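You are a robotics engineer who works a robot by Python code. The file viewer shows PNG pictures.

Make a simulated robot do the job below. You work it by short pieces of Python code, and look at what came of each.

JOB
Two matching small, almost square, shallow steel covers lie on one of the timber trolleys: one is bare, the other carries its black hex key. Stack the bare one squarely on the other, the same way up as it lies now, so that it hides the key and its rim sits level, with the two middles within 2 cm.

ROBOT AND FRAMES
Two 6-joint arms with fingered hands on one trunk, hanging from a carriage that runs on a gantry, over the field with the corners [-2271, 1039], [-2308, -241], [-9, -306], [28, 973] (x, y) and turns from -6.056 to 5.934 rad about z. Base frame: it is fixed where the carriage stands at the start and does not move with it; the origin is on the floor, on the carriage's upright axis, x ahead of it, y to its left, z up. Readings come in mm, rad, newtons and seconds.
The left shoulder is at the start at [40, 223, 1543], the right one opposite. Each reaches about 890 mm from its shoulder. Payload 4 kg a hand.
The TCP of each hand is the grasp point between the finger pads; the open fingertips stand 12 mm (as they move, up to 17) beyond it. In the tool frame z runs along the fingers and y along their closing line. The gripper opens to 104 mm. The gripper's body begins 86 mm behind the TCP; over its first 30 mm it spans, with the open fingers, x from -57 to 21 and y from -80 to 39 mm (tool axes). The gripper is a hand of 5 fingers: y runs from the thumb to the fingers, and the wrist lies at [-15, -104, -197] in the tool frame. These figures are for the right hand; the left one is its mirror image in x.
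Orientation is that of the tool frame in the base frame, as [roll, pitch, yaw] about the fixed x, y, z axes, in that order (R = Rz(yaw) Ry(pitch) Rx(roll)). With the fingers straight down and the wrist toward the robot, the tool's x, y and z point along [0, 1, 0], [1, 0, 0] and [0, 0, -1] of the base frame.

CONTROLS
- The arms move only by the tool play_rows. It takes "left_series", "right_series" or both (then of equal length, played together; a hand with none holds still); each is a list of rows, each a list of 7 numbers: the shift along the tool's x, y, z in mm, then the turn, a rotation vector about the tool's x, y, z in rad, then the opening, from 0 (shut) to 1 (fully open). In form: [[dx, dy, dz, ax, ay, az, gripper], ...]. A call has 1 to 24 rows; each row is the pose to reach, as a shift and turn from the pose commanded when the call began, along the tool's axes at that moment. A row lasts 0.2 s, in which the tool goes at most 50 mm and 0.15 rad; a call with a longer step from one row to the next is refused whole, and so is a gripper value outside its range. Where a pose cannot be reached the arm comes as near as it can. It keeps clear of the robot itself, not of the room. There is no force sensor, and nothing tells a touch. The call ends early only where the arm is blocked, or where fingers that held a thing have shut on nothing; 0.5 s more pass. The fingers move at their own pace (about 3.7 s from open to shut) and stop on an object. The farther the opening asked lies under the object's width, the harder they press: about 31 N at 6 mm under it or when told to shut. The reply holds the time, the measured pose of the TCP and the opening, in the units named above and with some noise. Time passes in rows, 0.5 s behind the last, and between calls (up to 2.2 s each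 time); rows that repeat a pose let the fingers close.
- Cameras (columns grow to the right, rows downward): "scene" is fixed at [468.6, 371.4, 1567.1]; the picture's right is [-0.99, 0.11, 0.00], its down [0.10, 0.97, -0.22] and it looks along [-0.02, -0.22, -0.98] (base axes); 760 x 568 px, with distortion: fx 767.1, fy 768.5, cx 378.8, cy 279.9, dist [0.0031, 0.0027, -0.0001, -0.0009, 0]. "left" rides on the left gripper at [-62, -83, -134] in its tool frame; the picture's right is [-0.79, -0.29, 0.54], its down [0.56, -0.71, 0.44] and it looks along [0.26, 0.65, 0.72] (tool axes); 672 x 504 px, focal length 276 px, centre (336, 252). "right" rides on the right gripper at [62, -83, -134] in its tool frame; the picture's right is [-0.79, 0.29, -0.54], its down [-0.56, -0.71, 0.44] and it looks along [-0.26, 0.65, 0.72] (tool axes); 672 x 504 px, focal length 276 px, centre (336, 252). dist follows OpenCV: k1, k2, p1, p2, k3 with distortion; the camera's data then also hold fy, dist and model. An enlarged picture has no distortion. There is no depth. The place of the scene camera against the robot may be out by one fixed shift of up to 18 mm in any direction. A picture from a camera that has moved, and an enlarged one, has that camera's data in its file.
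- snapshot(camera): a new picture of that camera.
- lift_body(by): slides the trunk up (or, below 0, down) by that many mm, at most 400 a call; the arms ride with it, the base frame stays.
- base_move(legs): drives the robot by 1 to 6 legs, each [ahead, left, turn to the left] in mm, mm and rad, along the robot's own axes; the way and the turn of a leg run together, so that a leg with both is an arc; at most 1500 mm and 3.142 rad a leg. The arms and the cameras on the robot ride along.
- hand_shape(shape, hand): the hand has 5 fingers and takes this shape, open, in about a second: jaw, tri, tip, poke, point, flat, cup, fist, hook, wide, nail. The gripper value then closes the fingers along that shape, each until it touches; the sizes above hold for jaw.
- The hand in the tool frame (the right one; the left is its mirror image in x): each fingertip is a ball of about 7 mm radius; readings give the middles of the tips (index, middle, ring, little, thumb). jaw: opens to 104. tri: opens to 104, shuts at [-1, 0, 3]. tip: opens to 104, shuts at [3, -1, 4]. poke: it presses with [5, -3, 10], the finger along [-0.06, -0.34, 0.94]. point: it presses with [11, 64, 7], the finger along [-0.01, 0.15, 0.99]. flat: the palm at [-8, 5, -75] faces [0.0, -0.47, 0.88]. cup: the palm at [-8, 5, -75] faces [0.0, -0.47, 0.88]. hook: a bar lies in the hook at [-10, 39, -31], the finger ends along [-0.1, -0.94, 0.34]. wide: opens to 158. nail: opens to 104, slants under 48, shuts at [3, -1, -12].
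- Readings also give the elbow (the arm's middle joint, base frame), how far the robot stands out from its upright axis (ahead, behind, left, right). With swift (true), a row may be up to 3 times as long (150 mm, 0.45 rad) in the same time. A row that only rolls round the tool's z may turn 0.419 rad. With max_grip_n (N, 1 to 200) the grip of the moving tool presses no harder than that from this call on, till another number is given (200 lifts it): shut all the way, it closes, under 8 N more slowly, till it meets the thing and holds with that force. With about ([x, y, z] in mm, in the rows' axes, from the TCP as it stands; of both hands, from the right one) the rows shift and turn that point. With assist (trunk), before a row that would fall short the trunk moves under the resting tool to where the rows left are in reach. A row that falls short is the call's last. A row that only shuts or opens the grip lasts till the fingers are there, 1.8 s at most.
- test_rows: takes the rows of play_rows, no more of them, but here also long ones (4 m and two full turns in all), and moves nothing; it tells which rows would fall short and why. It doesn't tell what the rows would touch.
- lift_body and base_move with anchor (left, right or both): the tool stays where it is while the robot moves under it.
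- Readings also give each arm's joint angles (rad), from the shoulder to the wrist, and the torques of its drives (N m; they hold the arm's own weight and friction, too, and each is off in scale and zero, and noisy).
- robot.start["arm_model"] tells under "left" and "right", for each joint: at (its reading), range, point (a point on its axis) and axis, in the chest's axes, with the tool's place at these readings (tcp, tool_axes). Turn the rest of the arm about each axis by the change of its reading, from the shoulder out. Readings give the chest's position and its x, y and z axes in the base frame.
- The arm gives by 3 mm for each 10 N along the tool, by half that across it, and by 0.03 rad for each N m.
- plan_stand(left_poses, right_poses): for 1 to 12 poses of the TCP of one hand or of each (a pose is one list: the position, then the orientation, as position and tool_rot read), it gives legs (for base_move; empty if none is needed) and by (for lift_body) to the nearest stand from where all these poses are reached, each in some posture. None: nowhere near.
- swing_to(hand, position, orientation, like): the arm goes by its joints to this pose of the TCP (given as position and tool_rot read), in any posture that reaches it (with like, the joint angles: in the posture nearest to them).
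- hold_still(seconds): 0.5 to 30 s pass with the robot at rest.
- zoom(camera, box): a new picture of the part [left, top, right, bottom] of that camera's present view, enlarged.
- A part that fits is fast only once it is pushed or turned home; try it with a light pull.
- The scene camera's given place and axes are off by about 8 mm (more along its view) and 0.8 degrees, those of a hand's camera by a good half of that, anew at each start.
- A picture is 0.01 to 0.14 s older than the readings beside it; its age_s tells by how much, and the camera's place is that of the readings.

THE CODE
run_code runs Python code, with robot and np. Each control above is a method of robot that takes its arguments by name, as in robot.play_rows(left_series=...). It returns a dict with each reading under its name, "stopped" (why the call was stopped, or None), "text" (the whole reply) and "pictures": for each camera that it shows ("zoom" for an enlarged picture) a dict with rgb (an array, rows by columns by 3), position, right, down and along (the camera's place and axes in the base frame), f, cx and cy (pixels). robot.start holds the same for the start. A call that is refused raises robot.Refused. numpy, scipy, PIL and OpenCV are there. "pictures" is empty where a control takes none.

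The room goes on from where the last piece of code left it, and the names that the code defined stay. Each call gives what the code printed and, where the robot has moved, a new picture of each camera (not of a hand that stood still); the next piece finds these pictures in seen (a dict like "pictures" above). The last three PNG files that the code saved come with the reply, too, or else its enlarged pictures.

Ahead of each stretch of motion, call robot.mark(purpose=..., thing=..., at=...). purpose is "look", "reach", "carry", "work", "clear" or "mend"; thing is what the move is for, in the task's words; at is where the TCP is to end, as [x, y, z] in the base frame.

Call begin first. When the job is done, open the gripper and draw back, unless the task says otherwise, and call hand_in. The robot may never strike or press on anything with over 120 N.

Request:
begin()

```text
The code runs in /workdir/runs/start0.
clock: 0.0
left_position: [356.5, 373.4, 920.9]
left_tool_rot: [3.14, 0.001, 1.571]
left_width: 103.3
left_shape: jaw
left_fingertips: [[-11.3, 57.7, 2.4], [10.5, 59.2, 3.9], [30.9, 58.8, 0.5], [55.4, 54.9, -17.9], [-0.3, -59.2, 2.0]]
left_joint angles: [-0.342, 0.3, 0.0, 1.662, 0.265, -0.67, 0.044]
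left_joint torques: [3.0, 5.77, -0.72, 6.26, -0.88, 0.84, -0.01]
left_elbow: [-40.0, 325.5, 1223.6]
right_position: [620.2, 55.6, 969.5]
right_tool_rot: [3.141, 0.001, 1.57]
right_width: 103.6
right_shape: jaw
right_fingertips: [[11.0, 58.2, 3.2], [-10.4, 59.1, 4.0], [-31.2, 58.9, 1.1], [-54.7, 55.3, -17.7], [0.4, -58.1, 2.3]]
right_joint angles: [0.904, -0.337, 0.0, 0.127, 2.428, 0.51, -2.405]
right_joint torques: [18.89, -6.06, 0.83, 5.85, 0.44, -0.61, 0.05]
right_elbow: [313.6, -108.2, 1367.8]
trunk travel left (down, up): [-716.0, 84.0]
robot x, y, heading: [-1.4, 2.5, -0.0]
stands out: [696.0, 104.0, 436.0, 294.0]
chest position: [0.2, -0.4, 1542.6]
chest axes: [[1.0, 0.0, 0.0], [0.0, 1.0, 0.0], [0.0, 0.0, 1.0]]
at 0 s; pictures: scene, right, left
```

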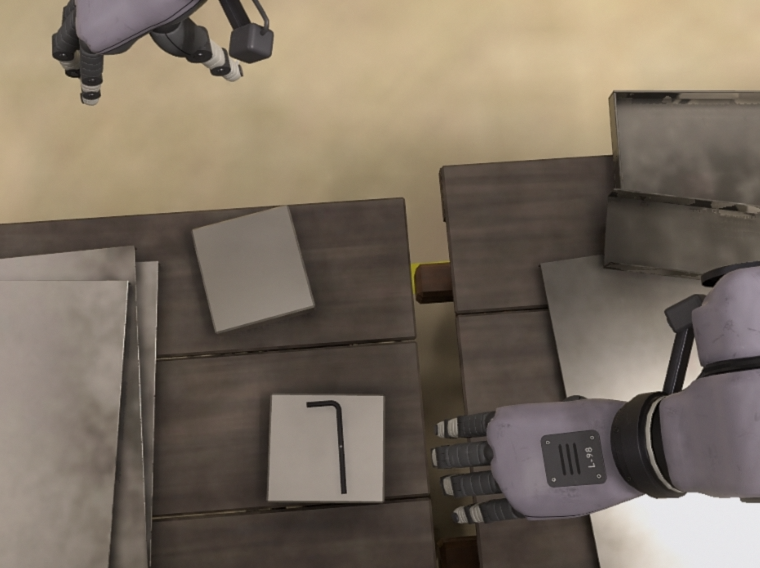

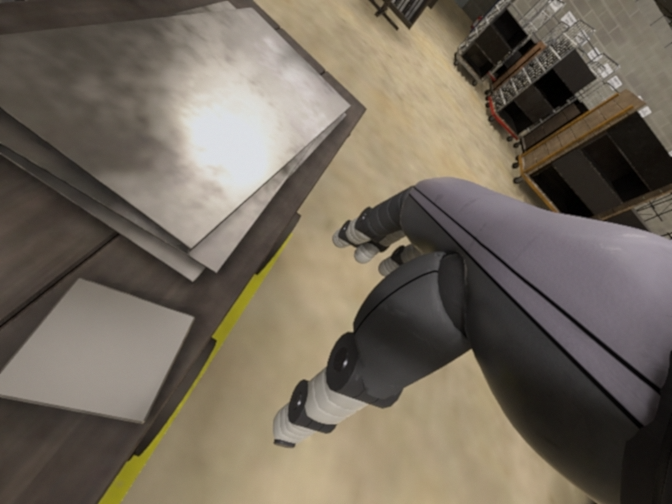

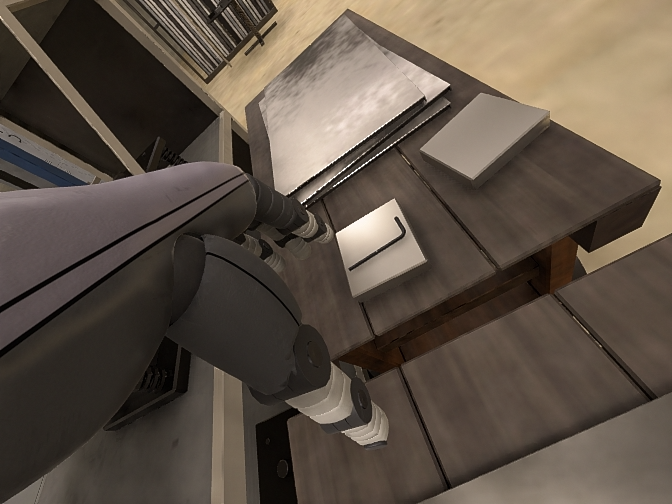

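```python
import numpy as np, cv2
from PIL import Image
print(robot.start.keys())
print(robot.start['arm_model'])
P=robot.start['pictures']
for k,v in P.items():
    print(k,{a:b for a,b in v.items() if a!='rgb'})
z1=robot.zoom(camera='scene',box=[170,180,340,350])
z2=robot.zoom(camera='scene',box=[240,365,410,535])
z3=robot.zoom(camera='left',box=[400,70,570,210])
for z in (z1,z2,z3):
    print({a:b for a,b in z['pictures']['zoom'].items() if a!='rgb'}, z['pictures']['zoom']['rgb'].shape)
```

```text
dict_keys(['stopped', 'text', 'clock', 'left_position', 'left_tool_rot', 'left_width', 'left_shape', 'left_fingertips', 'left_joint angles', 'left_joint torques', 'left_elbow', 'right_position', 'right_tool_rot', 'right_width', 'right_shape', 'right_fingertips', 'right_joint angles', 'right_joint torques', 'right_elbow', 'trunk travel left (down, up)', 'robot x, y, heading', 'stands out', 'chest position', 'chest axes', 'pictures', 'arm_model'])
{'left': {'at': [-0.34139, 0.30107, 0.0, 1.6619, 0.26564, -0.67021, 0.04346], 'range': [[-1.15192, 2.96706], [-0.40143, 2.56563], [0.0, 0.0], [0.03491, 2.51327], [-2.86234, 2.86234], [-2.00713, 2.00713], [-3.00197, 3.00197]], 'point': [[40.0, 152.3, 0.0], [40.0, 223.0, 0.0], [7.0, 253.6, -92.9], [-41.5, 325.0, -319.8], [47.1, 331.3, -372.7], [252.4, 388.2, -423.9], [285.6, 388.2, -467.8]], 'axis': [[0.0, -1.0, 0.0], [0.9423, 0.0, -0.3348], [0.0, 0.0, 0.0], [-0.0993, -0.955, -0.2794], [-0.9675, 0.027, 0.2516], [-0.0347, -0.999, -0.0264], [-0.6025, -0.0002, 0.7981]], 'slides': [False, False, False, False, False, False, False], 'tcp': [357.1, 373.2, -621.1], 'tool_axes': [[0.0, 1.0, 0.0002], [1.0, 0.0, 0.0009], [0.0009, 0.0002, -1.0]]}, 'right': {'at': [0.90356, -0.33632, 0.0, 0.12671, 2.42758, 0.50894, -2.40489], 'range': [[-1.15192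, 2.96706], [-0.40143, 2.56563], [0.0, 0.0], [0.03491, 2.51327], [-2.86234, 2.86234], [-2.00713, 2.00713], [-3.00197, 3.00197]], 'point': [[40.0, -152.4, 0.0], [40.0, -223.0, 0.0], [116.5, -188.9, -60.3], [313.9, -109.4, -177.2], [378.6, -75.8, -250.5], [515.9, 39.3, -376.7], [549.0, 39.3, -420.6]], 'axis': [[0.0, -1.0, 0.0], [-0.6189, 0.0, -0.7855], [0.0, 0.0, 0.0], [0.2592, -0.944, -0.2042], [0.8138, 0.3274, -0.4802], [-0.5366, 0.7407, -0.4043], [0.6018, 0.0, -0.7987]], 'slides': [False, False, False, False, False, False, False], 'tcp': [620.4, 54.3, -573.9], 'tool_axes': [[0.0, 1.0, 0.0], [1.0, 0.0, 0.0], [0.0, 0.0, -1.0]]}}
scene {'position': array([ 468.6,  371.4, 1567.1]), 'right': array([-0.9945,  0.1052,  0.    ]), 'down': array([ 0.1027,  0.9709, -0.2163]), 'along': array([-0.0228, -0.2151, -0.9763]), 'f': 767.1, 'cx': 378.8, 'cy': 279.9, 'fy': 768.5, 'dist': array([ 0.0031,  0.0027, -0.0001, -0.0009,  0.    ]), 'model': 'radial', 'age_s': 0.106}
right {'position': array([ 536.6,  115.5, 1101.6]), 'right': array([ 0.2884, -0.789 ,  0.5425]), 'down': array([-0.7066, -0.5577, -0.4354]), 'along': array([ 0.6461, -0.2577, -0.7184]), 'f': 275.5, 'cx': 336.0, 'cy': 252.0, 'age_s': 0.095}
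left {'position': array([ 275.1,  310.5, 1055.6]), 'right': array([-0.288 , -0.7884, -0.5437]), 'down': array([-0.7063,  0.5583, -0.4354]), 'along': array([ 0.6467,  0.2586, -0.7176]), 'f': 275.5, 'cx': 336.0, 'cy': 252.0, 'age_s': 0.08}
{'position': array([ 468.6,  371.4, 1567.1]), 'right': array([-0.9945,  0.1052,  0.    ]), 'down': array([ 0.1027,  0.9709, -0.2163]), 'along': array([-0.0228, -0.2151, -0.9763]), 'f': 2570.0, 'cx': 794.1, 'cy': 333.8, 'age_s': 0.106} (568, 760, 3)
{'position': array([ 468.6,  371.4, 1567.1]), 'right': array([-0.9945,  0.1052,  0.    ]), 'down': array([ 0.1027,  0.9709, -0.2163]), 'along': array([-0.0228, -0.2151, -0.9763]), 'f': 2570.0, 'cx': 560.0, 'cy': -284.5, 'age_s': 0.106} (568, 760, 3)
{'position': array([ 275.1,  310.5, 1055.6]), 'right': array([-0.288 , -0.7884, -0.5437]), 'down': array([-0.7063,  0.5583, -0.4354]), 'along': array([ 0.6467,  0.2586, -0.7176]), 'f': 991.7, 'cx': -200.4, 'cy': 655.2, 'age_s': 0.08} (504, 672, 3)
at 0 s; pictures: 002_zoom.png, 003_zoom.png, 004_zoom.png
```

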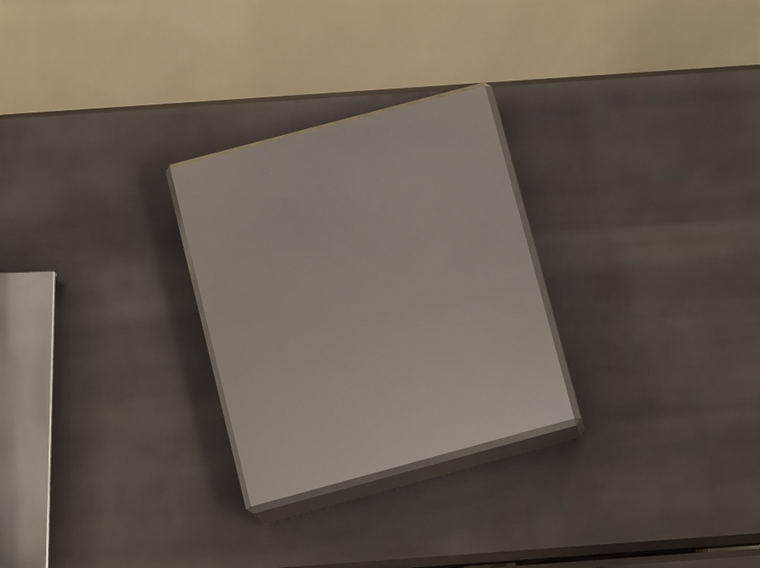

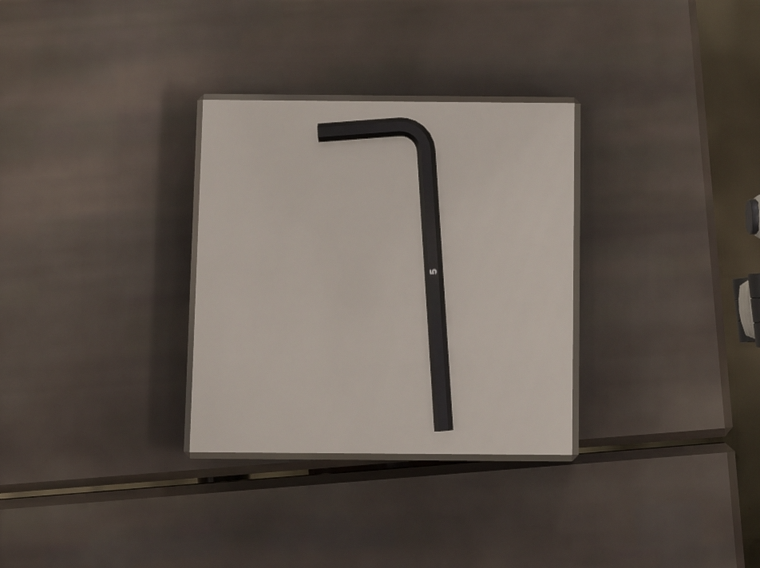

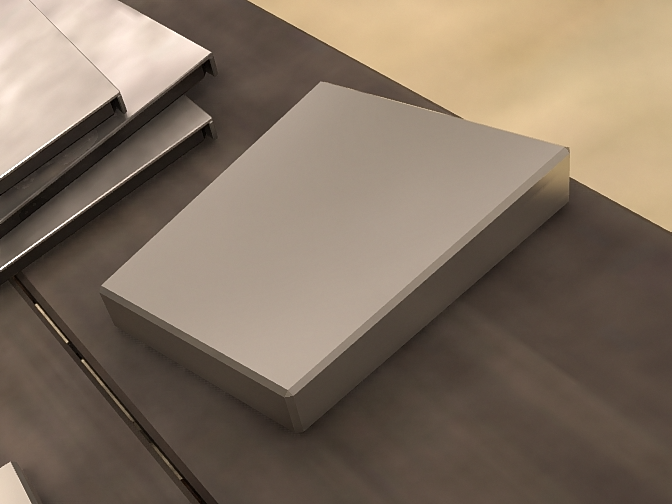

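```python
z4=robot.zoom(camera='left',box=[310,185,460,315])
z5=robot.zoom(camera='right',box=[0,260,220,440])
for z in (z4,z5):
    print({a:b for a,b in z['pictures']['zoom'].items() if a!='rgb'}, z['pictures']['zoom']['rgb'].shape)
```

```text
{'position': array([ 275.1,  310.5, 1055.6]), 'right': array([-0.288 , -0.7884, -0.5437]), 'down': array([-0.7063,  0.5583, -0.4354]), 'along': array([ 0.6467,  0.2586, -0.7176]), 'f': 1067.9, 'cx': 146.0, 'cy': 259.8, 'age_s': 0.08} (504, 672, 3)
{'position': array([ 536.6,  115.5, 1101.6]), 'right': array([ 0.2884, -0.789 ,  0.5425]), 'down': array([-0.7066, -0.5577, -0.4354]), 'along': array([ 0.6461, -0.2577, -0.7184]), 'f': 771.3, 'cx': 940.8, 'cy': -22.4, 'age_s': 0.095} (504, 672, 3)
at 0 s; pictures: 005_zoom.png, 006_zoom.png
```

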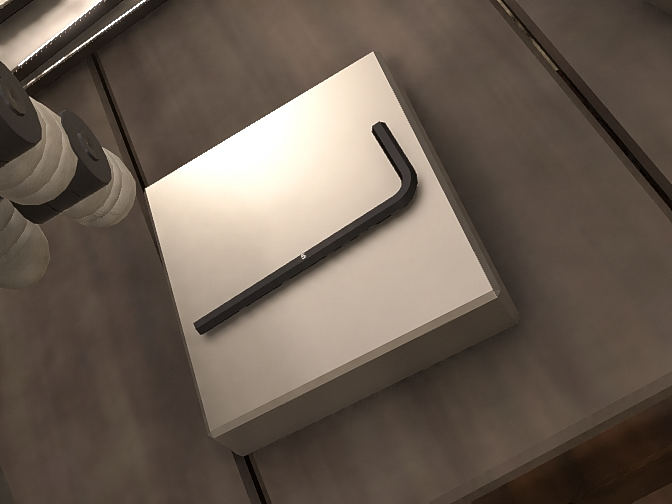

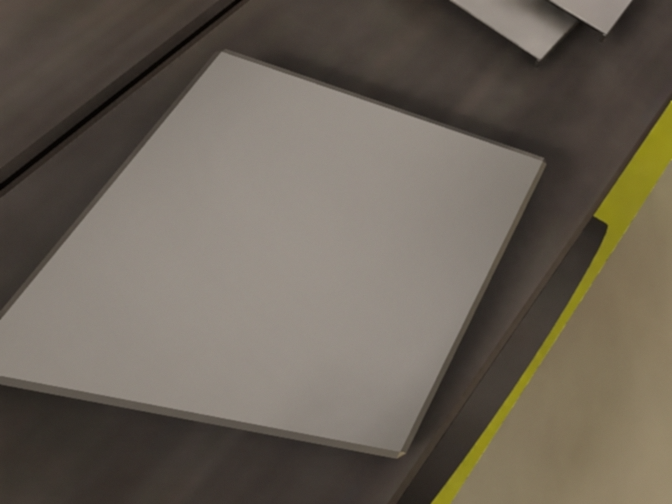

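```python
from scipy.spatial.transform import Rotation as Rot
np.set_printoptions(precision=2,suppress=True)
def pic(z): return z['pictures']['zoom']
def ray(p,uv):
    d=p['along']+p['right']*(uv[0]-p['cx'])/p['f']+p['down']*(uv[1]-p['cy'])/p.get('fy',p['f'])
    return np.array(p['position'],float),d/np.linalg.norm(d)
def tri(obs):
    A=np.zeros((3,3));b=np.zeros(3)
    rs=[ray(p,uv) for p,uv in obs]
    for o,d in rs:
        M=np.eye(3)-np.outer(d,d);A+=M;b+=M@o
    X=np.linalg.solve(A,b)
    return X,[round(float(np.linalg.norm(np.cross(X-o,d))),1) for o,d in rs]
def onz(p,uv,z):
    o,d=ray(p,uv);return o+d*(z-o[2])/d[2]
def proj(p,X):
    v=np.array(X)-p['position'];zz=v@p['along']
    return np.stack([p['cx']+p['f']*(v@p['right'])/zz,p['cy']+p.get('fy',p['f'])*(v@p['down'])/zz],-1)
S1,S2,L1,L2,R1=map(pic,(z1,z2,z3,z4,z5))
bs=dict(A=(171,166),B=(486,85),C=(575,418),D=(251,507))
bl=dict(A=(322,82),B=(565,148),C=(288,391),D=(103,286))
br=dict(A=(541,161),B=(401,451),D=(224,53))
ks=dict(A=(203,99),B=(574,103),C=(572,455),D=(190,452))
kl=dict(A=(373,52),B=(495,290),C=(211,431),D=(145,189))
for k in 'ABCD':
    print('bare',k,tri([(S1,bs[k]),(L1,bl[k])]), tri([(R1,br[k]),(L1,bl[k])]) if k in br else '', tri([(R1,br[k]),(S1,bs[k])]) if k in br else '')
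for k in 'ABCD':
    print('key',k,tri([(S2,ks[k]),(L2,kl[k])]))
```

```text
bare A (array([649.79, 111.4 , 743.5 ]), [0.2, 0.2]) (array([638.83, 119.73, 754.01]), [2.1, 2.1]) (array([640.16, 120.25, 768.15]), [4.2, 4.2])
bare B (array([543.07,  93.97, 743.7 ]), [0.2, 0.2]) (array([537.78, 101.26, 751.55]), [2.5, 2.5]) (array([539.76, 104.2 , 774.12]), [0.6, 0.6])
bare C (array([523.3 , 210.65, 744.24]), [0.1, 0.1])  
bare D (array([630.03, 228.39, 743.73]), [0.2, 0.2]) (array([621.43, 231.02, 752.05]), [0.9, 0.9]) (array([624.63, 230.87, 754.69]), [3.2, 3.2])
key A (array([575.06, 302.73, 745.13]), [0.5, 0.5])
key B (array([458.18, 316.02, 743.7 ]), [0.2, 0.2])
key C (array([470.  , 423.16, 746.05]), [0.6, 0.6])
key D (array([586.83, 409.83, 746.53]), [0.5, 0.5])
at 0 s; pictures: none, as the robot has not moved
```

```python
def Rdown(ydeg):
    a=np.radians(ydeg); y=np.array([np.cos(a),np.sin(a),0]); z=np.array([0,0,-1.]); x=np.cross(y,z)
    return np.stack([x,y,z],1)
def pose(p,R): return [float(v) for v in p]+[float(v) for v in Rot.from_matrix(R).as_euler('xyz')]
g=[586,161,735]; pl=[522,363,757]
up=np.array([0,0,70])
for name,kw in dict(right=dict(right_poses=[pose(g,Rdown(9.4)),pose(g+up,Rdown(9.4)),pose(pl,Rdown(83.5)),pose(pl+up,Rdown(83.5))]),
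               left=dict(left_poses=[pose(g,Rdown(9.4)),pose(g+up,Rdown(9.4)),pose(pl,Rdown(-96.5)),pose(pl+up,Rdown(-96.5))])).items():
    r=robot.plan_stand(**kw); print(name,r['text'] if r else r)
Image.fromarray(P['left']['rgb']).resize((1344,1008),Image.LANCZOS).rotate(-130,expand=True).save('l.png')
Image.fromarray(P['right']['rgb']).resize((1344,1008),Image.LANCZOS).save('r.png')
Image.fromarray(P['scene']['rgb']).resize((1520,1136),Image.LANCZOS).save('s.png')
```

```text
right legs: [[4.9, 171.2, 0.0], [0.0, 0.0, 0.524]]
by: -300.0
left legs: [[0.0, 0.0, -0.262]]
by: -500.0
at 0 s; pictures: scene, l.png, r.png, s.png
```

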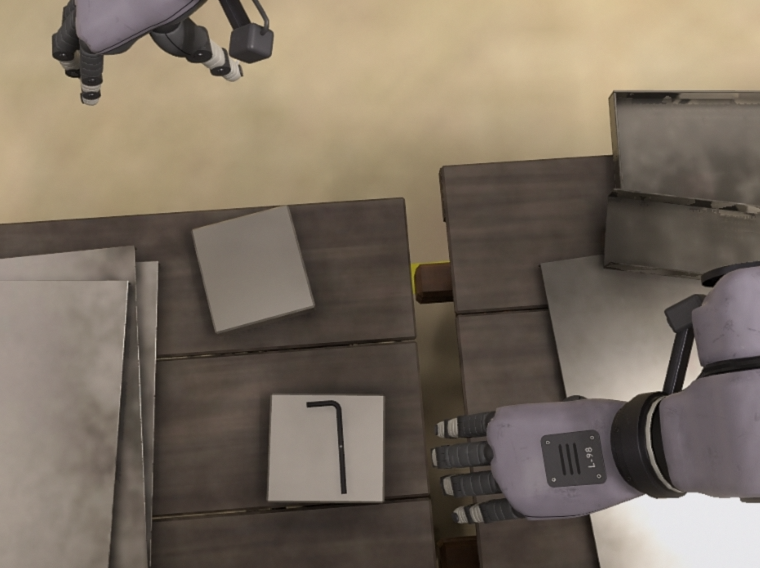

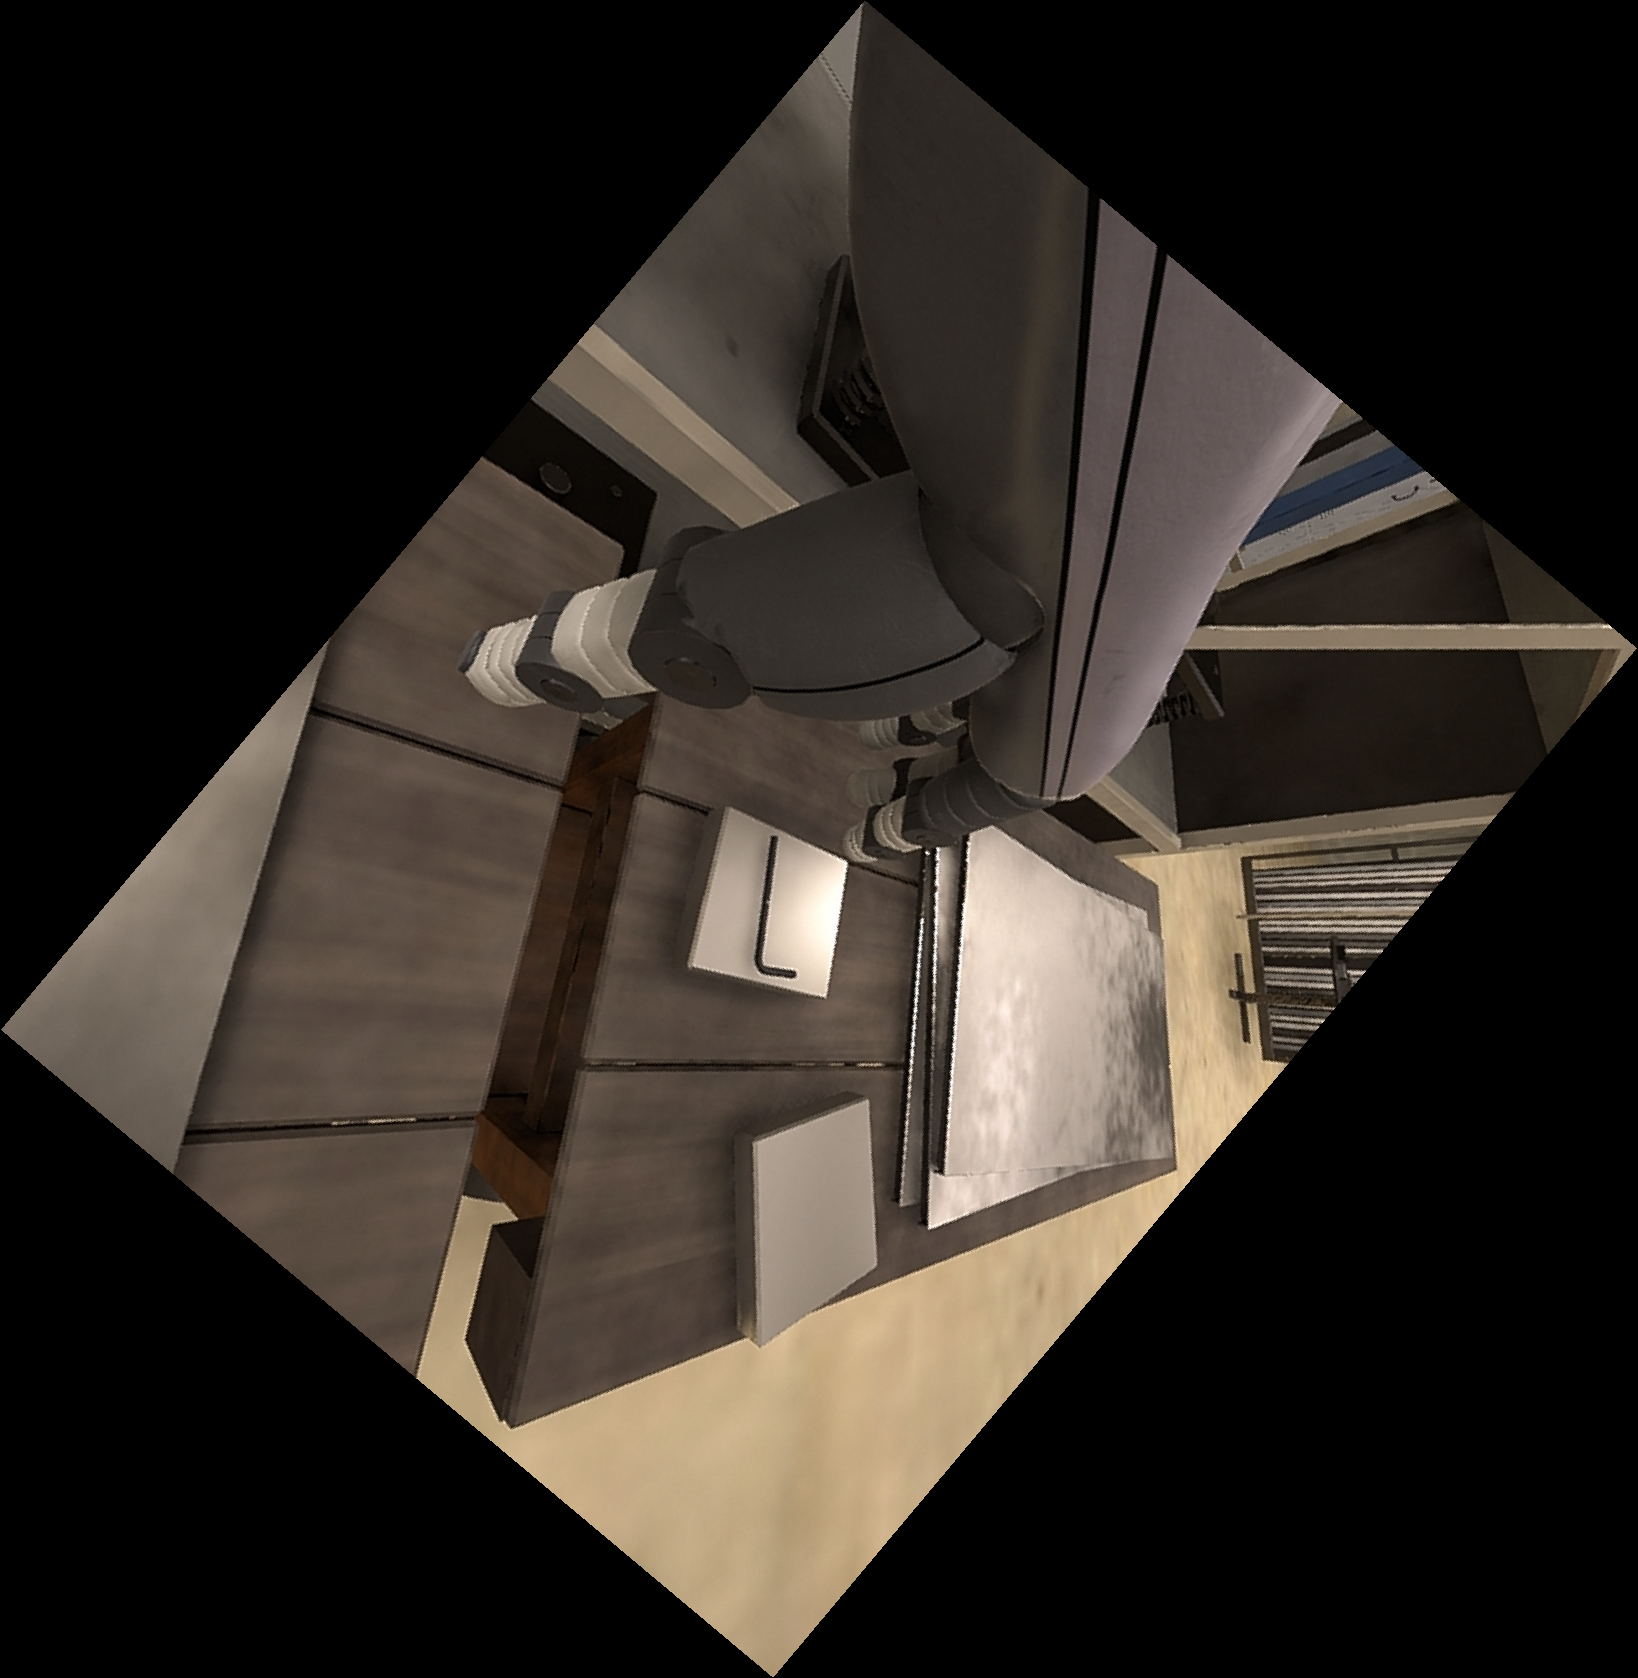

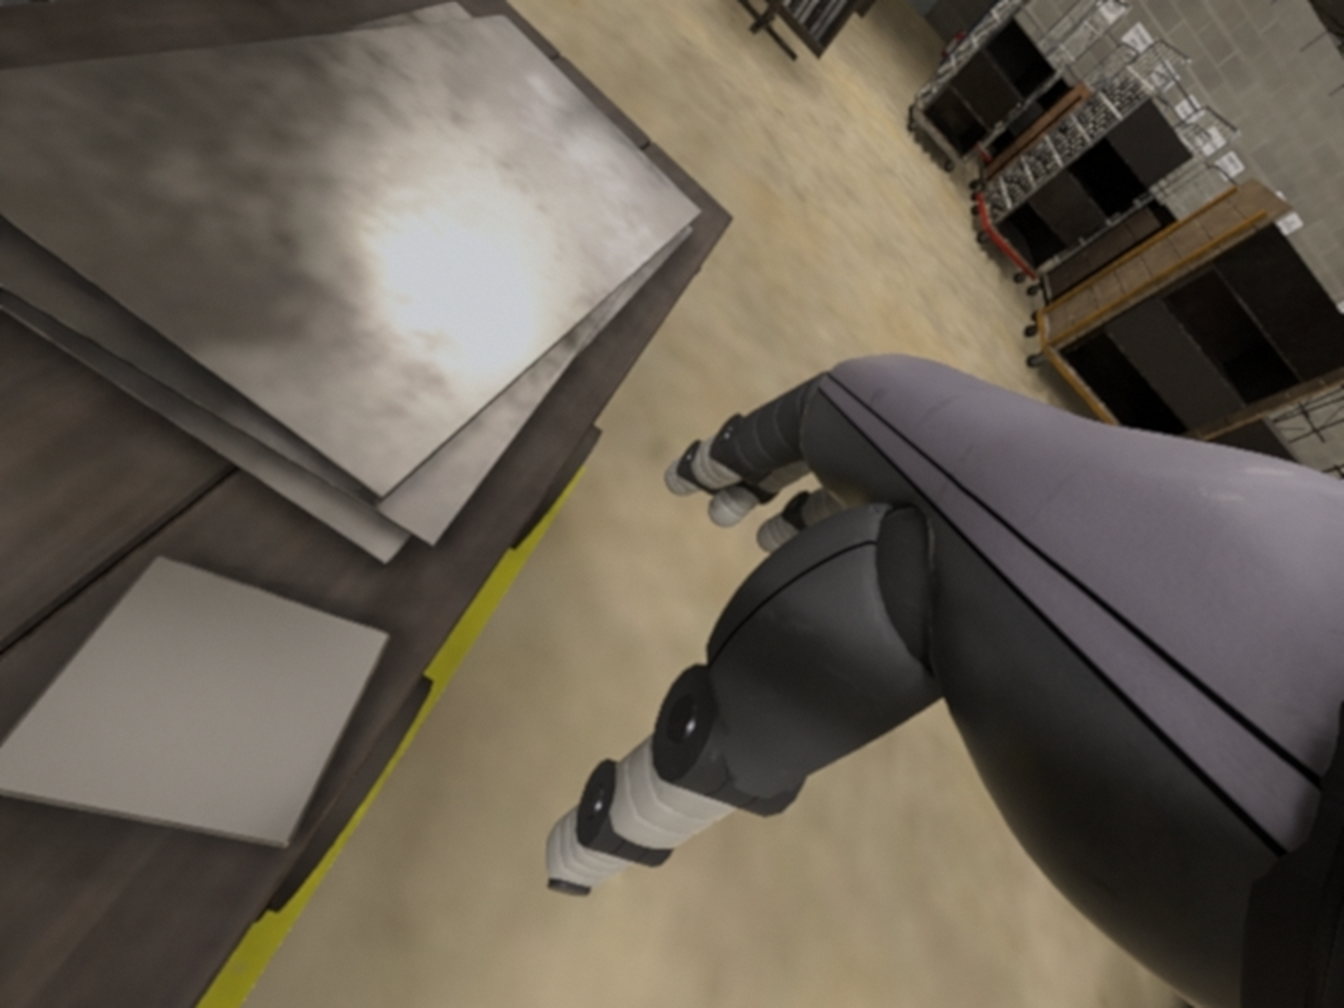

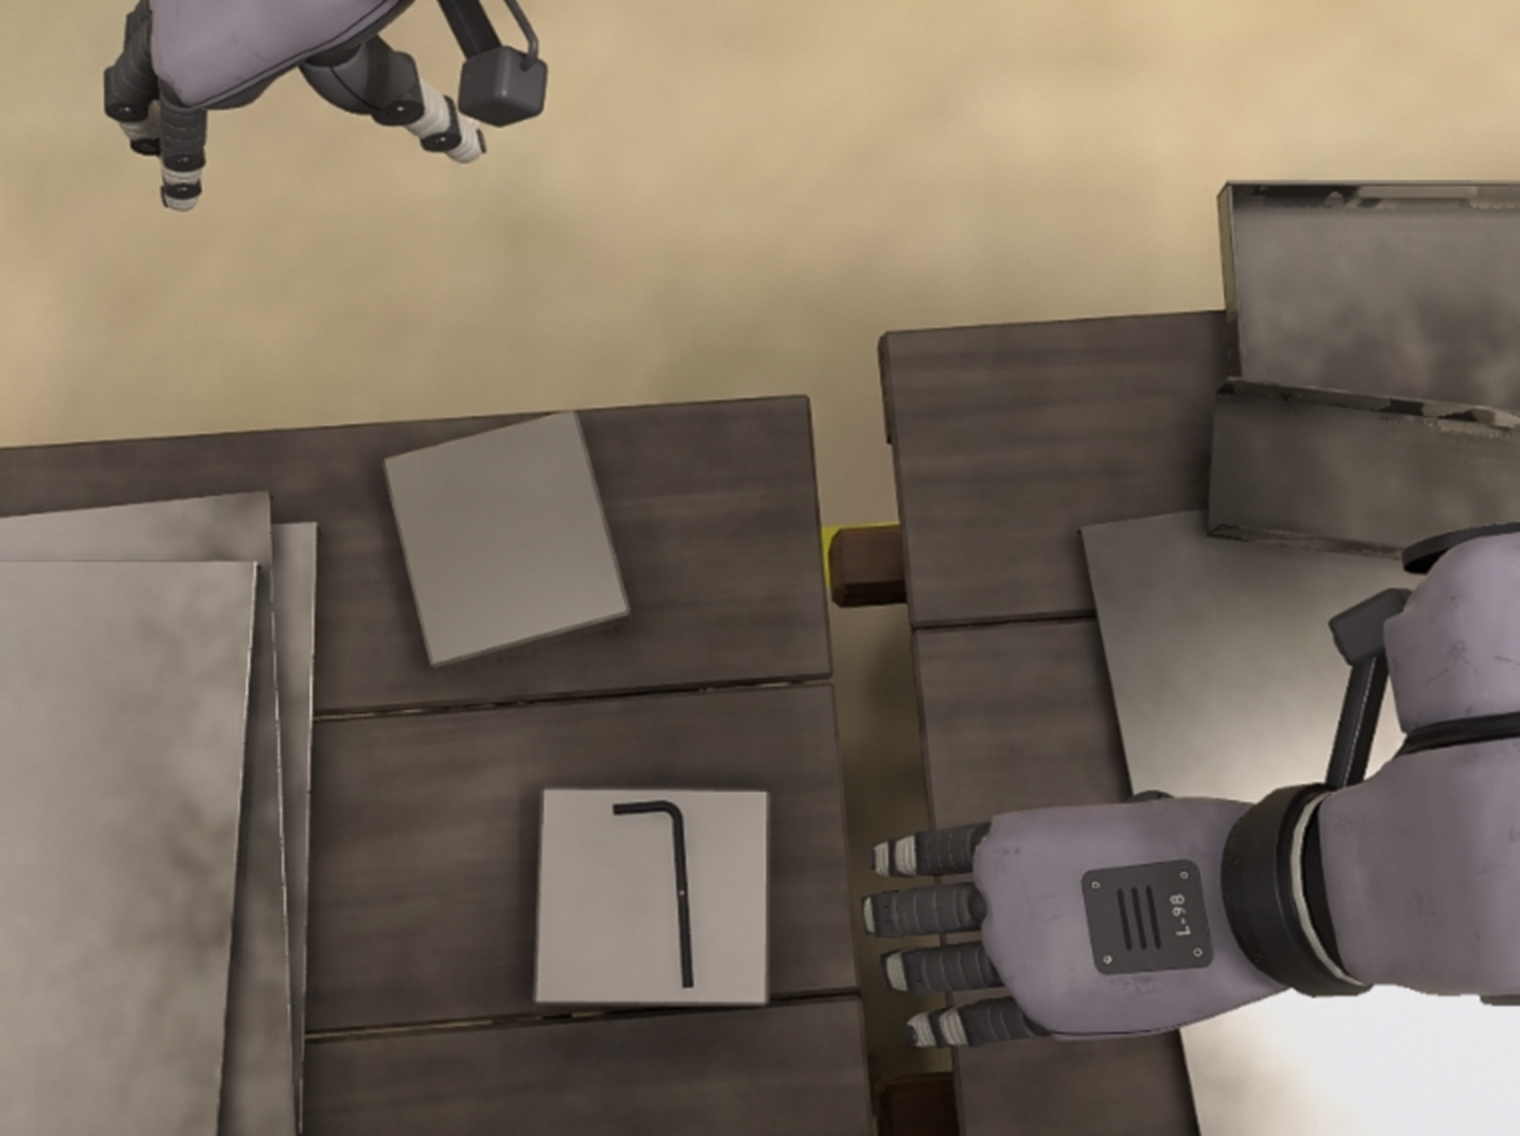

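```python
from scipy.optimize import least_squares
AM=robot.start['arm_model']
def fk(hand,q):
    m=AM[hand]; R=np.eye(3); t=np.zeros(3); pts=[]
    for i in range(7):
        p=np.array(m['point'][i]); a=np.array(m['axis'][i])
        pts.append(R@p+t)
        if np.linalg.norm(a)<.5: continue
        Ri=Rot.from_rotvec(a/np.linalg.norm(a)*(q[i]-m['at'][i])).as_matrix()
        t=t+R@(p-Ri@p); R=R@Ri
    return R@np.array(m['tcp'])+t, R@np.array(m['tool_axes']).T, np.array(pts)
idx=[0,1,3,4,5,6]
def ik(hand,p,R,stand,q0):
    x,y,h,z=stand; Rc=Rot.from_euler('z',h).as_matrix(); c=np.array([x,y,z])
    pc=Rc.T@(np.array(p)-c); Rt=Rc.T@R
    rg=np.array(AM[hand]['range'])[idx]
    def f(v):
        q=np.zeros(7);q[idx]=v
        a,b,_=fk(hand,q)
        return np.r_[a-pc,200*Rot.from_matrix(b@Rt.T).as_rotvec()]
    s=least_squares(f,np.clip(np.array(q0)[idx],rg[:,0]+1e-4,rg[:,1]-1e-4),bounds=(rg[:,0],rg[:,1]),max_nfev=40)
    q=np.zeros(7);q[idx]=s.x
    pts=fk(hand,q)[2]@Rc.T+c
    return q,np.linalg.norm(s.fun),np.minimum(s.x-rg[:,0],rg[:,1]-s.x).min(),pts
st=robot.start
qR=st['right_joint angles'];qL=st['left_joint angles']
for stand in [(3,174,.524,1243),(3,174,.3,1243),(3,250,.3,1280),(5,300,.2,1290),(5,300,.4,1300),(5,350,0.2,1300),(5,350,0.0,1280),(0,0,.6,1200),(0,100,.6,1230),(3,174,.7,1280)]:
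    print(stand)
    q=qR
    for p,R in [(st['right_position'],Rdown(0)),(g+up,Rdown(9.4)),(g,Rdown(9.4)),(pl+up,Rdown(83.5)),(pl,Rdown(83.5))]:
        q,e,m,pts=ik('right',p,R,stand,q); print('   R',q,round(e,1),round(m,2),pts[3].round())
    q,e,m,pts=ik('left',st['left_position'],Rdown(0),stand,qL); print('   L',q,round(e,1),round(m,2),pts[3].round())
```

```text
(3, 174, 0.524, 1243)
   R [ 1.47  0.4   0.    0.03  2.86  1.58 -2.98] 197.5 0.0 [ 492.   44. 1240.]
   R [ 1.16  0.16  0.    0.03  2.86  1.19 -2.8 ] 172.5 0.0 [ 456.  116. 1134.]
   R [ 1.03  0.15  0.    0.03  2.86  0.96 -2.74] 149.8 0.0 [ 441.  109. 1093.]
   R [ 1.16 -0.32  0.    0.03  2.58  1.01 -3.  ] 210.3 0.0 [ 365.  250. 1141.]
   R [ 1.01 -0.29  0.    0.03  2.46  0.73 -3.  ] 187.6 0.0 [ 356.  234. 1095.]
   L [ 0.15 -0.4   0.    2.18  0.31 -1.88 -0.45] 102.5 0.0 [ 60. 309. 934.]
(3, 174, 0.3, 1243)
   R [ 1.48  0.15  0.    0.03  2.86  1.48 -2.95] 165.9 0.0 [ 449.   24. 1243.]
   R [ 1.18 -0.03  0.    0.03  2.86  1.08 -2.85] 140.1 0.0 [ 418.   81. 1140.]
   R [ 1.05 -0.02  0.    0.03  2.86  0.85 -2.83] 117.8 0.0 [ 405.   72. 1098.]
   R [ 1.13 -0.4   0.    0.03  2.63  0.81 -3.  ] 197.7 0.0 [ 354.  190. 1136.]
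   R [ 0.95 -0.4   0.    0.03  2.34  0.45 -3.  ] 170.3 0.0 [ 331.  183. 1085.]
   L [ 0.09 -0.4   0.    2.34  0.05 -1.88 -0.39] 63.4 0.0 [ 71. 288. 930.]
(3, 250, 0.3, 1280)
   R [ 1.41  0.27  0.    0.03  2.86  1.41 -3.  ] 172.5 0.0 [ 452.   59. 1256.]
   R [ 1.1   0.07  0.    0.03  2.86  1.   -2.91] 147.7 0.0 [ 420.  119. 1152.]
   R [ 0.96  0.08  0.    0.03  2.86  0.73 -2.86] 121.2 0.0 [ 401.  110. 1110.]
   R [ 1.04 -0.4   0.    0.03  2.4   0.81 -3.  ] 213.8 0.0 [ 343.  263. 1147.]
   R [ 0.88 -0.34  0.    0.03  2.22  0.43 -3.  ] 185.5 0.0 [ 330.  239. 1097.]
   L [-0.04 -0.4   0.    2.27  0.24 -1.73 -0.39] 108.9 0.0 [ 30. 351. 962.]
(5, 300, 0.2, 1290)
   R [ 1.39  0.24  0.    0.03  2.86  1.33 -3.  ] 162.5 0.0 [ 432.   74. 1260.]
   R [ 1.09  0.06  0.    0.03  2.86  0.93 -2.98] 140.4 0.0 [ 404.  132. 1156.]
   R [ 0.95  0.07  0.    0.03  2.86  0.65 -2.93] 112.7 0.0 [ 384.  124. 1114.]
   R [ 0.99 -0.4   0.    0.03  2.31  0.7  -3.  ] 224.4 0.0 [ 337.  277. 1141.]
   R [ 1.02 -0.19  0.    0.03  0.64 -1.07 -1.46] 59.6 0.0 [ 373.  214. 1139.]
   L [-0.12 -0.4   0.    2.28  0.26 -1.67 -0.34] 124.3 0.0 [ 20. 393. 972.]
(5, 300, 0.4, 1300)
   R [ 1.35  0.45  0.    0.03  2.86  1.4  -3.  ] 189.3 0.0 [ 471.   91. 1262.]
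   R [ 1.04  0.22  0.    0.03  2.86  0.98 -2.9 ] 166.4 0.0 [ 438.  159. 1155.]
   R [ 0.89  0.22  0.    0.03  2.86  0.68 -2.82] 137.3 0.0 [ 416.  150. 1112.]
   R [ 1.   -0.28  0.    0.03  2.38  0.85 -3.  ] 237.6 0.0 [ 362.  313. 1146.]
   R [ 0.8  -0.18  0.    0.03  2.2   0.25 -3.  ] 204.9 0.0 [ 349.  269. 1086.]
   L [-0.12 -0.4   0.    2.16  0.47 -1.62 -0.51] 153.8 0.0 [  1. 395. 982.]
(5, 350, 0.2, 1300)
   R [ 1.37  0.32  0.    0.03  2.86  1.29 -3.  ] 164.3 0.0 [ 430.   98. 1264.]
   R [ 1.06  0.13  0.    0.03  2.86  0.89 -3.  ] 144.7 0.0 [ 403.  158. 1159.]
   R [ 0.91  0.14  0.    0.03  2.86  0.59 -2.95] 116.2 0.0 [ 381.  150. 1116.]
   R [ 0.96 -0.37  0.    0.03  2.23  0.73 -3.  ] 240.0 0.0 [ 338.  318. 1141.]
   R [ 1.   -0.1   0.    0.03  0.72 -1.13 -1.56] 63.8 0.0 [ 380.  233. 1140.]
   L [-0.16 -0.4   0.    2.22  0.38 -1.6  -0.37] 154.7 0.0 [  8. 441. 982.]
(5, 350, 0.0, 1280)
   R [ 1.41  0.11  0.    0.03  2.86  1.23 -3.  ] 138.3 0.0 [ 387.   88. 1257.]
   R [ 1.11 -0.03  0.    0.03  2.86  0.86 -3.  ] 122.0 0.0 [ 367.  139. 1154.]
   R [ 0.98 -0.01  0.    0.03  2.86  0.59 -3.  ] 95.4 0.0 [ 347.  132. 1112.]
   R [ 0.88 -0.4   0.    0.03  2.    0.19 -3.  ] 236.8 0.0 [ 308.  261. 1101.]
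   R [ 1.04 -0.29  0.    0.03  0.58 -1.1  -1.51] 45.1 0.0 [ 345.  225. 1139.]
   L [-0.13 -0.4   0.    2.35  0.16 -1.7  -0.19] 128.0 0.0 [ 34. 439. 962.]
(0, 0, 0.6, 1200)
   R [ 1.56  0.17  0.    0.03  2.8   1.63 -2.7 ] 167.1 0.0 [ 471.  -16. 1227.]
   R [ 1.27 -0.07  0.    0.03  2.69  1.24 -2.48] 130.0 0.0 [ 424.   47. 1128.]
   R [ 1.15 -0.07  0.    0.03  2.62  1.05 -2.39] 111.8 0.0 [ 415.   41. 1087.]
   R [ 1.27 -0.38  0.    0.03  2.69  0.86 -3.  ] 142.1 0.0 [ 347.  121. 1133.]
   R [ 1.13 -0.35  0.    0.03  2.59  0.64 -3.  ] 126.7 0.0 [ 343.  109. 1090.]
   L [ 0.44 -0.4   0.    2.02 -0.03 -1.92 -0.55] 7.8 0.0 [116. 187. 926.]
(0, 100, 0.6, 1230)
   R [ 1.49  0.36  0.    0.03  2.86  1.62 -2.88] 193.4 0.0 [ 494.   21. 1235.]
   R [ 1.19  0.12  0.    0.03  2.86  1.22 -2.71] 162.2 0.0 [ 454.   89. 1132.]
   R [ 1.06  0.12  0.    0.03  2.84  1.   -2.65] 141.0 0.0 [ 441.   82. 1091.]
   R [ 1.21 -0.31  0.    0.03  2.64  0.97 -3.  ] 184.2 0.0 [ 361.  204. 1141.]
   R [ 1.06 -0.29  0.    0.03  2.53  0.71 -3.  ] 164.0 0.0 [ 355.  190. 1096.]
   L [ 0.29 -0.4   0.    2.08  0.22 -1.91 -0.49] 70.9 0.0 [ 81. 263. 935.]
(3, 174, 0.7, 1280)
   R [ 1.37  0.59  0.    0.03  2.86  1.57 -2.96] 217.5 0.0 [ 519.   69. 1251.]
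   R [ 1.05  0.3   0.    0.03  2.86  1.15 -2.71] 185.3 0.0 [ 472.  145. 1143.]
   R [ 0.91  0.28  0.    0.03  2.86  0.88 -2.62] 158.1 0.0 [ 453.  136. 1102.]
   R [ 1.09 -0.16  0.    0.03  2.6   0.97 -3.  ] 217.4 0.0 [ 383.  275. 1150.]
   R [ 0.94 -0.13  0.    0.03  2.51  0.65 -3.  ] 190.3 0.0 [ 373.  253. 1104.]
   L [ 0.12 -0.4   0.    1.99  0.49 -1.75 -0.61] 130.8 0.0 [ 28. 311. 969.]
at 0 s; pictures: none, as the robot has not moved
```

```python
def ride(p,stand,dz=0):
    x,y,h,z=stand
    return Rot.from_euler('z',h).apply(p)+np.array([x,y,dz])
for stand in [(3,150,-.5,1340),(3,150,-.6,1360),(3,200,-.6,1380),(3,200,-.8,1400),(3,150,-.8,1400),(3,100,-.5,1340),(0,0,-.4,1260),(3,250,-.8,1420),(3,120,-.45,1340)]:
    print(stand,'left rides to',ride(st['left_position'],stand).round(),'right',ride(st['right_position'],stand,stand[3]-1543).round())
    q=qL
    for p,R in [(ride(st['left_position'],stand),Rdown(np.degrees(stand[2]))),(g+up,Rdown(9.4)),(g,Rdown(9.4)),((np.array(g)+pl)/2+up,Rdown(-45)),(pl+up,Rdown(-96.5)),(pl,Rdown(-96.5))]:
        q,e,m,pts=ik('left',p,R,stand,q); print('   L',q,round(e,1),round(m,2),pts[3].round())
# cover height
C=tri([(S1,bs['C']),(L1,bl['C'])])[0]
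print(tri([(S1,(582,434)),(L1,(300,432))]), tri([(S1,(261,520)),(L1,(116,331))]))
```

```text
(3, 150, -0.5, 1340) left rides to [495. 307. 921.] right [574. -99. 766.]
   L [-0.52  0.77  0.    2.3   0.32 -1.04  0.56] 0.0 0.22 [ 174.  583. 1110.]
   L [ 0.1  -0.11  0.    1.48 -0.54 -1.09  0.78] 0.0 0.29 [ 185.  263. 1003.]
   L [ 0.13 -0.08  0.    1.21 -0.61 -0.88  0.94] 0.0 0.32 [ 195.  266. 1004.]
   L [-0.17  0.43  0.    1.84  0.55 -1.01 -0.21] 0.0 0.68 [ 193.  463. 1026.]
   L [-0.21  0.89  0.    1.68  1.49 -1.18 -1.26] 0.0 0.83 [ 260.  569. 1122.]
   L [-0.1   0.7   0.    1.44  1.37 -1.23 -1.45] 0.0 0.78 [ 255.  519. 1075.]
(3, 150, -0.6, 1360) left rides to [508. 257. 921.] right [ 546. -154.  786.]
   L [-0.5   0.68  0.    2.25  0.31 -1.03  0.47] 0.0 0.27 [ 199.  547. 1111.]
   L [ 0.03 -0.    0.    1.5  -0.49 -1.08  0.9 ] 0.0 0.4 [ 195.  288. 1017.]
   L [ 0.07  0.    0.    1.21 -0.58 -0.86  1.05] 0.0 0.4 [ 206.  283. 1019.]
   L [-0.31  0.54  0.    1.82  0.56 -0.84 -0.07] 0.0 0.69 [ 212.  492. 1070.]
   L [-0.41  1.03  0.    1.66  1.67 -0.95 -1.33] 0.0 0.74 [ 293.  579. 1184.]
   L [-0.23  0.78  0.    1.41  1.51 -1.08 -1.5 ] 0.0 0.92 [ 277.  527. 1116.]
(3, 200, -0.6, 1380) left rides to [508. 307. 921.] right [ 546. -104.  806.]
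   L [-0.48  0.61  0.    2.19  0.29 -1.01  0.4 ] 0.0 0.32 [ 186.  583. 1116.]
   L [ 0.12 -0.09  0.    1.32 -0.62 -1.01  0.97] 0.0 0.31 [ 202.  296. 1043.]
   L [ 0.17 -0.07  0.    0.99 -0.72 -0.8   1.18] 0.0 0.33 [ 222.  292. 1047.]
   L [-0.19  0.35  0.    1.74  0.44 -0.9  -0.16] 0.0 0.75 [ 203.  477. 1057.]
   L [-0.27  0.82  0.    1.66  1.42 -1.08 -1.24] 0.0 0.85 [ 276.  587. 1145.]
   L [-0.14  0.64  0.    1.38  1.33 -1.12 -1.45] 0.0 0.89 [ 271.  535. 1102.]
(3, 200, -0.8, 1400) left rides to [519. 204. 921.] right [ 475. -206.  826.]
   L [-0.47  0.55  0.    2.14  0.28 -0.98  0.34] 0.0 0.38 [ 246.  528. 1124.]
   L [-0.03  0.09  0.    1.41 -0.51 -1.05  1.17] 0.0 0.49 [ 227.  335. 1057.]
   L [ 0.04  0.08  0.    1.08 -0.62 -0.83  1.34] 0.0 0.48 [ 241.  316. 1058.]
   L [-0.45  0.55  0.    1.75  0.4  -0.63  0.18] 0.0 0.7 [ 250.  524. 1123.]
   L [-0.64  1.07  0.    1.65  1.82 -0.65 -1.38] 0.0 0.51 [ 355.  591. 1250.]
   L [-0.41  0.8   0.    1.37  1.66 -0.84 -1.53] 0.0 0.75 [ 321.  547. 1168.]
(3, 150, -0.8, 1400) left rides to [519. 154. 921.] right [ 475. -256.  826.]
   L [-0.47  0.55  0.    2.14  0.28 -0.98  0.34] 0.0 0.38 [ 246.  478. 1124.]
   L [-0.14  0.19  0.    1.5  -0.41 -1.04  1.18] 0.0 0.59 [ 226.  333. 1061.]
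   L [-0.06  0.16  0.    1.17 -0.53 -0.81  1.32] 0.0 0.56 [ 235.  308. 1059.]
   L [-0.58  0.68  0.    1.74  0.46 -0.49  0.25] 0.0 0.57 [ 262.  514. 1159.]
   L [-0.73  1.17  0.    1.54  2.15 -0.63 -1.66] 0.0 0.42 [ 371.  546. 1280.]
   L [-0.45  0.87  0.    1.27  1.85 -0.85 -1.71] 0.0 0.7 [ 330.  510. 1187.]
(3, 100, -0.5, 1340) left rides to [495. 257. 921.] right [ 574. -149.  766.]
   L [-0.52  0.77  0.    2.3   0.32 -1.04  0.56] 0.0 0.22 [ 174.  533. 1110.]
   L [ 0.03  0.    0.    1.57 -0.43 -1.1   0.76] 0.0 0.4 [182. 257. 997.]
   L [ 0.06  0.01  0.    1.3  -0.49 -0.89  0.89] 0.0 0.41 [189. 255. 998.]
   L [-0.27  0.6   0.    1.84  0.68 -0.89 -0.17] 0.0 0.67 [ 199.  470. 1059.]
   L [-0.29  1.02  0.    1.61  1.67 -1.11 -1.4 ] 0.0 0.87 [ 266.  544. 1158.]
   L [-0.13  0.79  0.    1.36  1.5  -1.21 -1.56] 0.0 0.8 [ 261.  493. 1097.]
(0, 0, -0.4, 1260) left rides to [474. 205. 921.] right [ 593. -190.  686.]
   L [-0.59  1.19  0.    2.46  0.34 -1.09  0.98] 14.3 0.05 [ 204.  502. 1136.]
   L [ 0.03  0.18  0.    1.83 -0.18 -1.32  0.6 ] 0.0 0.58 [184. 230. 922.]
   L [ 0.    0.15  0.    1.63 -0.23 -1.1   0.65] 0.0 0.55 [172. 224. 920.]
   L [-0.38  1.05  0.    1.93  1.02 -0.74 -0.1 ] 0.0 0.58 [ 208.  479. 1090.]
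   L [-0.26  1.27  0.    1.52  1.95 -1.21 -1.55] 0.0 0.8 [ 254.  491. 1153.]
   L [-0.09  1.    0.    1.34  1.69 -1.35 -1.63] 0.0 0.66 [ 249.  451. 1072.]
(3, 250, -0.8, 1420) left rides to [519. 254. 921.] right [ 475. -156.  846.]
   L [-0.46  0.5   0.    2.08  0.27 -0.94  0.29] 0.0 0.44 [ 235.  567. 1135.]
   L [ 0.08  0.01  0.    1.21 -0.62 -0.99  1.23] 0.0 0.41 [ 235.  337. 1080.]
   L [ 0.18  0.02  0.    0.82 -0.77 -0.76  1.47] 0.0 0.42 [ 259.  316. 1087.]
   L [-0.31  0.39  0.    1.66  0.33 -0.7   0.07] 0.0 0.79 [ 238.  516. 1107.]
   L [-0.47  0.86  0.    1.63  1.51 -0.8  -1.23] 0.0 0.68 [ 326.  612. 1206.]
   L [-0.28  0.66  0.    1.33  1.46 -0.89 -1.46] 0.0 0.87 [ 311.  558. 1151.]
(3, 120, -0.45, 1340) left rides to [486. 301. 921.] right [ 586. -100.  766.]
   L [-0.52  0.77  0.    2.3   0.32 -1.04  0.56] 0.0 0.22 [ 152.  561. 1110.]
   L [ 0.1  -0.09  0.    1.49 -0.5  -1.08  0.72] 0.0 0.31 [ 179.  246. 1002.]
   L [ 0.12 -0.07  0.    1.22 -0.57 -0.86  0.87] 0.0 0.33 [ 189.  250. 1003.]
   L [-0.15  0.46  0.    1.81  0.61 -1.01 -0.27] 0.0 0.7 [ 187.  447. 1030.]
   L [-0.14  0.87  0.    1.62  1.49 -1.26 -1.34] 0.0 0.75 [ 249.  540. 1115.]
   L [-0.03  0.69  0.    1.37  1.36 -1.3  -1.52] 0.0 0.71 [ 250.  491. 1073.]
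(array([523.01, 211.26, 720.  ]), [0.2, 0.2]) (array([632.68, 229.48, 714.95]), [1.2, 1.2])
at 0 s; pictures: none, as the robot has not moved
```

```python
robot.mark(purpose='reach',thing='bare steel cover',at=[586,161,735])
r=robot.base_move(legs=[[-30,107,-0.55]])
print(r['text'])
```

```text
clock: 2.1
left_position: [498.3, 246.8, 921.7]
left_tool_rot: [-3.141, 0.0, 1.027]
left_width: 103.3
left_shape: jaw
left_fingertips: [[-11.3, 57.7, 2.4], [10.5, 59.2, 3.9], [30.9, 58.8, 0.5], [55.4, 54.9, -17.9], [-0.3, -59.2, 2.0]]
left_joint angles: [-0.342, 0.3, 0.0, 1.662, 0.265, -0.67, 0.044]
left_joint torques: [2.58, 6.14, -0.54, 6.15, -0.89, 0.92, 0.03]
left_elbow: [132.1, 411.8, 1225.0]
right_position: [559.2, -163.9, 969.7]
right_tool_rot: [-3.141, 0.0, 1.028]
right_width: 103.6
right_shape: jaw
right_fingertips: [[11.0, 58.2, 3.2], [-10.4, 59.1, 4.0], [-31.2, 58.9, 1.1], [-54.7, 55.3, -17.7], [0.4, -58.1, 2.3]]
right_joint angles: [0.904, -0.337, 0.0, 0.127, 2.428, 0.51, -2.405]
right_joint torques: [18.62, -6.26, 0.91, 6.03, 0.4, -0.6, 0.04]
right_elbow: [211.3, -148.6, 1365.1]
trunk travel left (down, up): [-716.0, 84.0]
robot x, y, heading: [1.7, 112.7, -0.541]
stands out: [696.0, 104.0, 435.0, 294.0]
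chest position: [0.3, 110.9, 1544.3]
chest axes: [[0.8564, -0.5164, -0.0001], [0.5164, 0.8564, -0.0001], [0.0001, 0.0001, 1.0]]
at 2 s; pictures: scene, right, left
```

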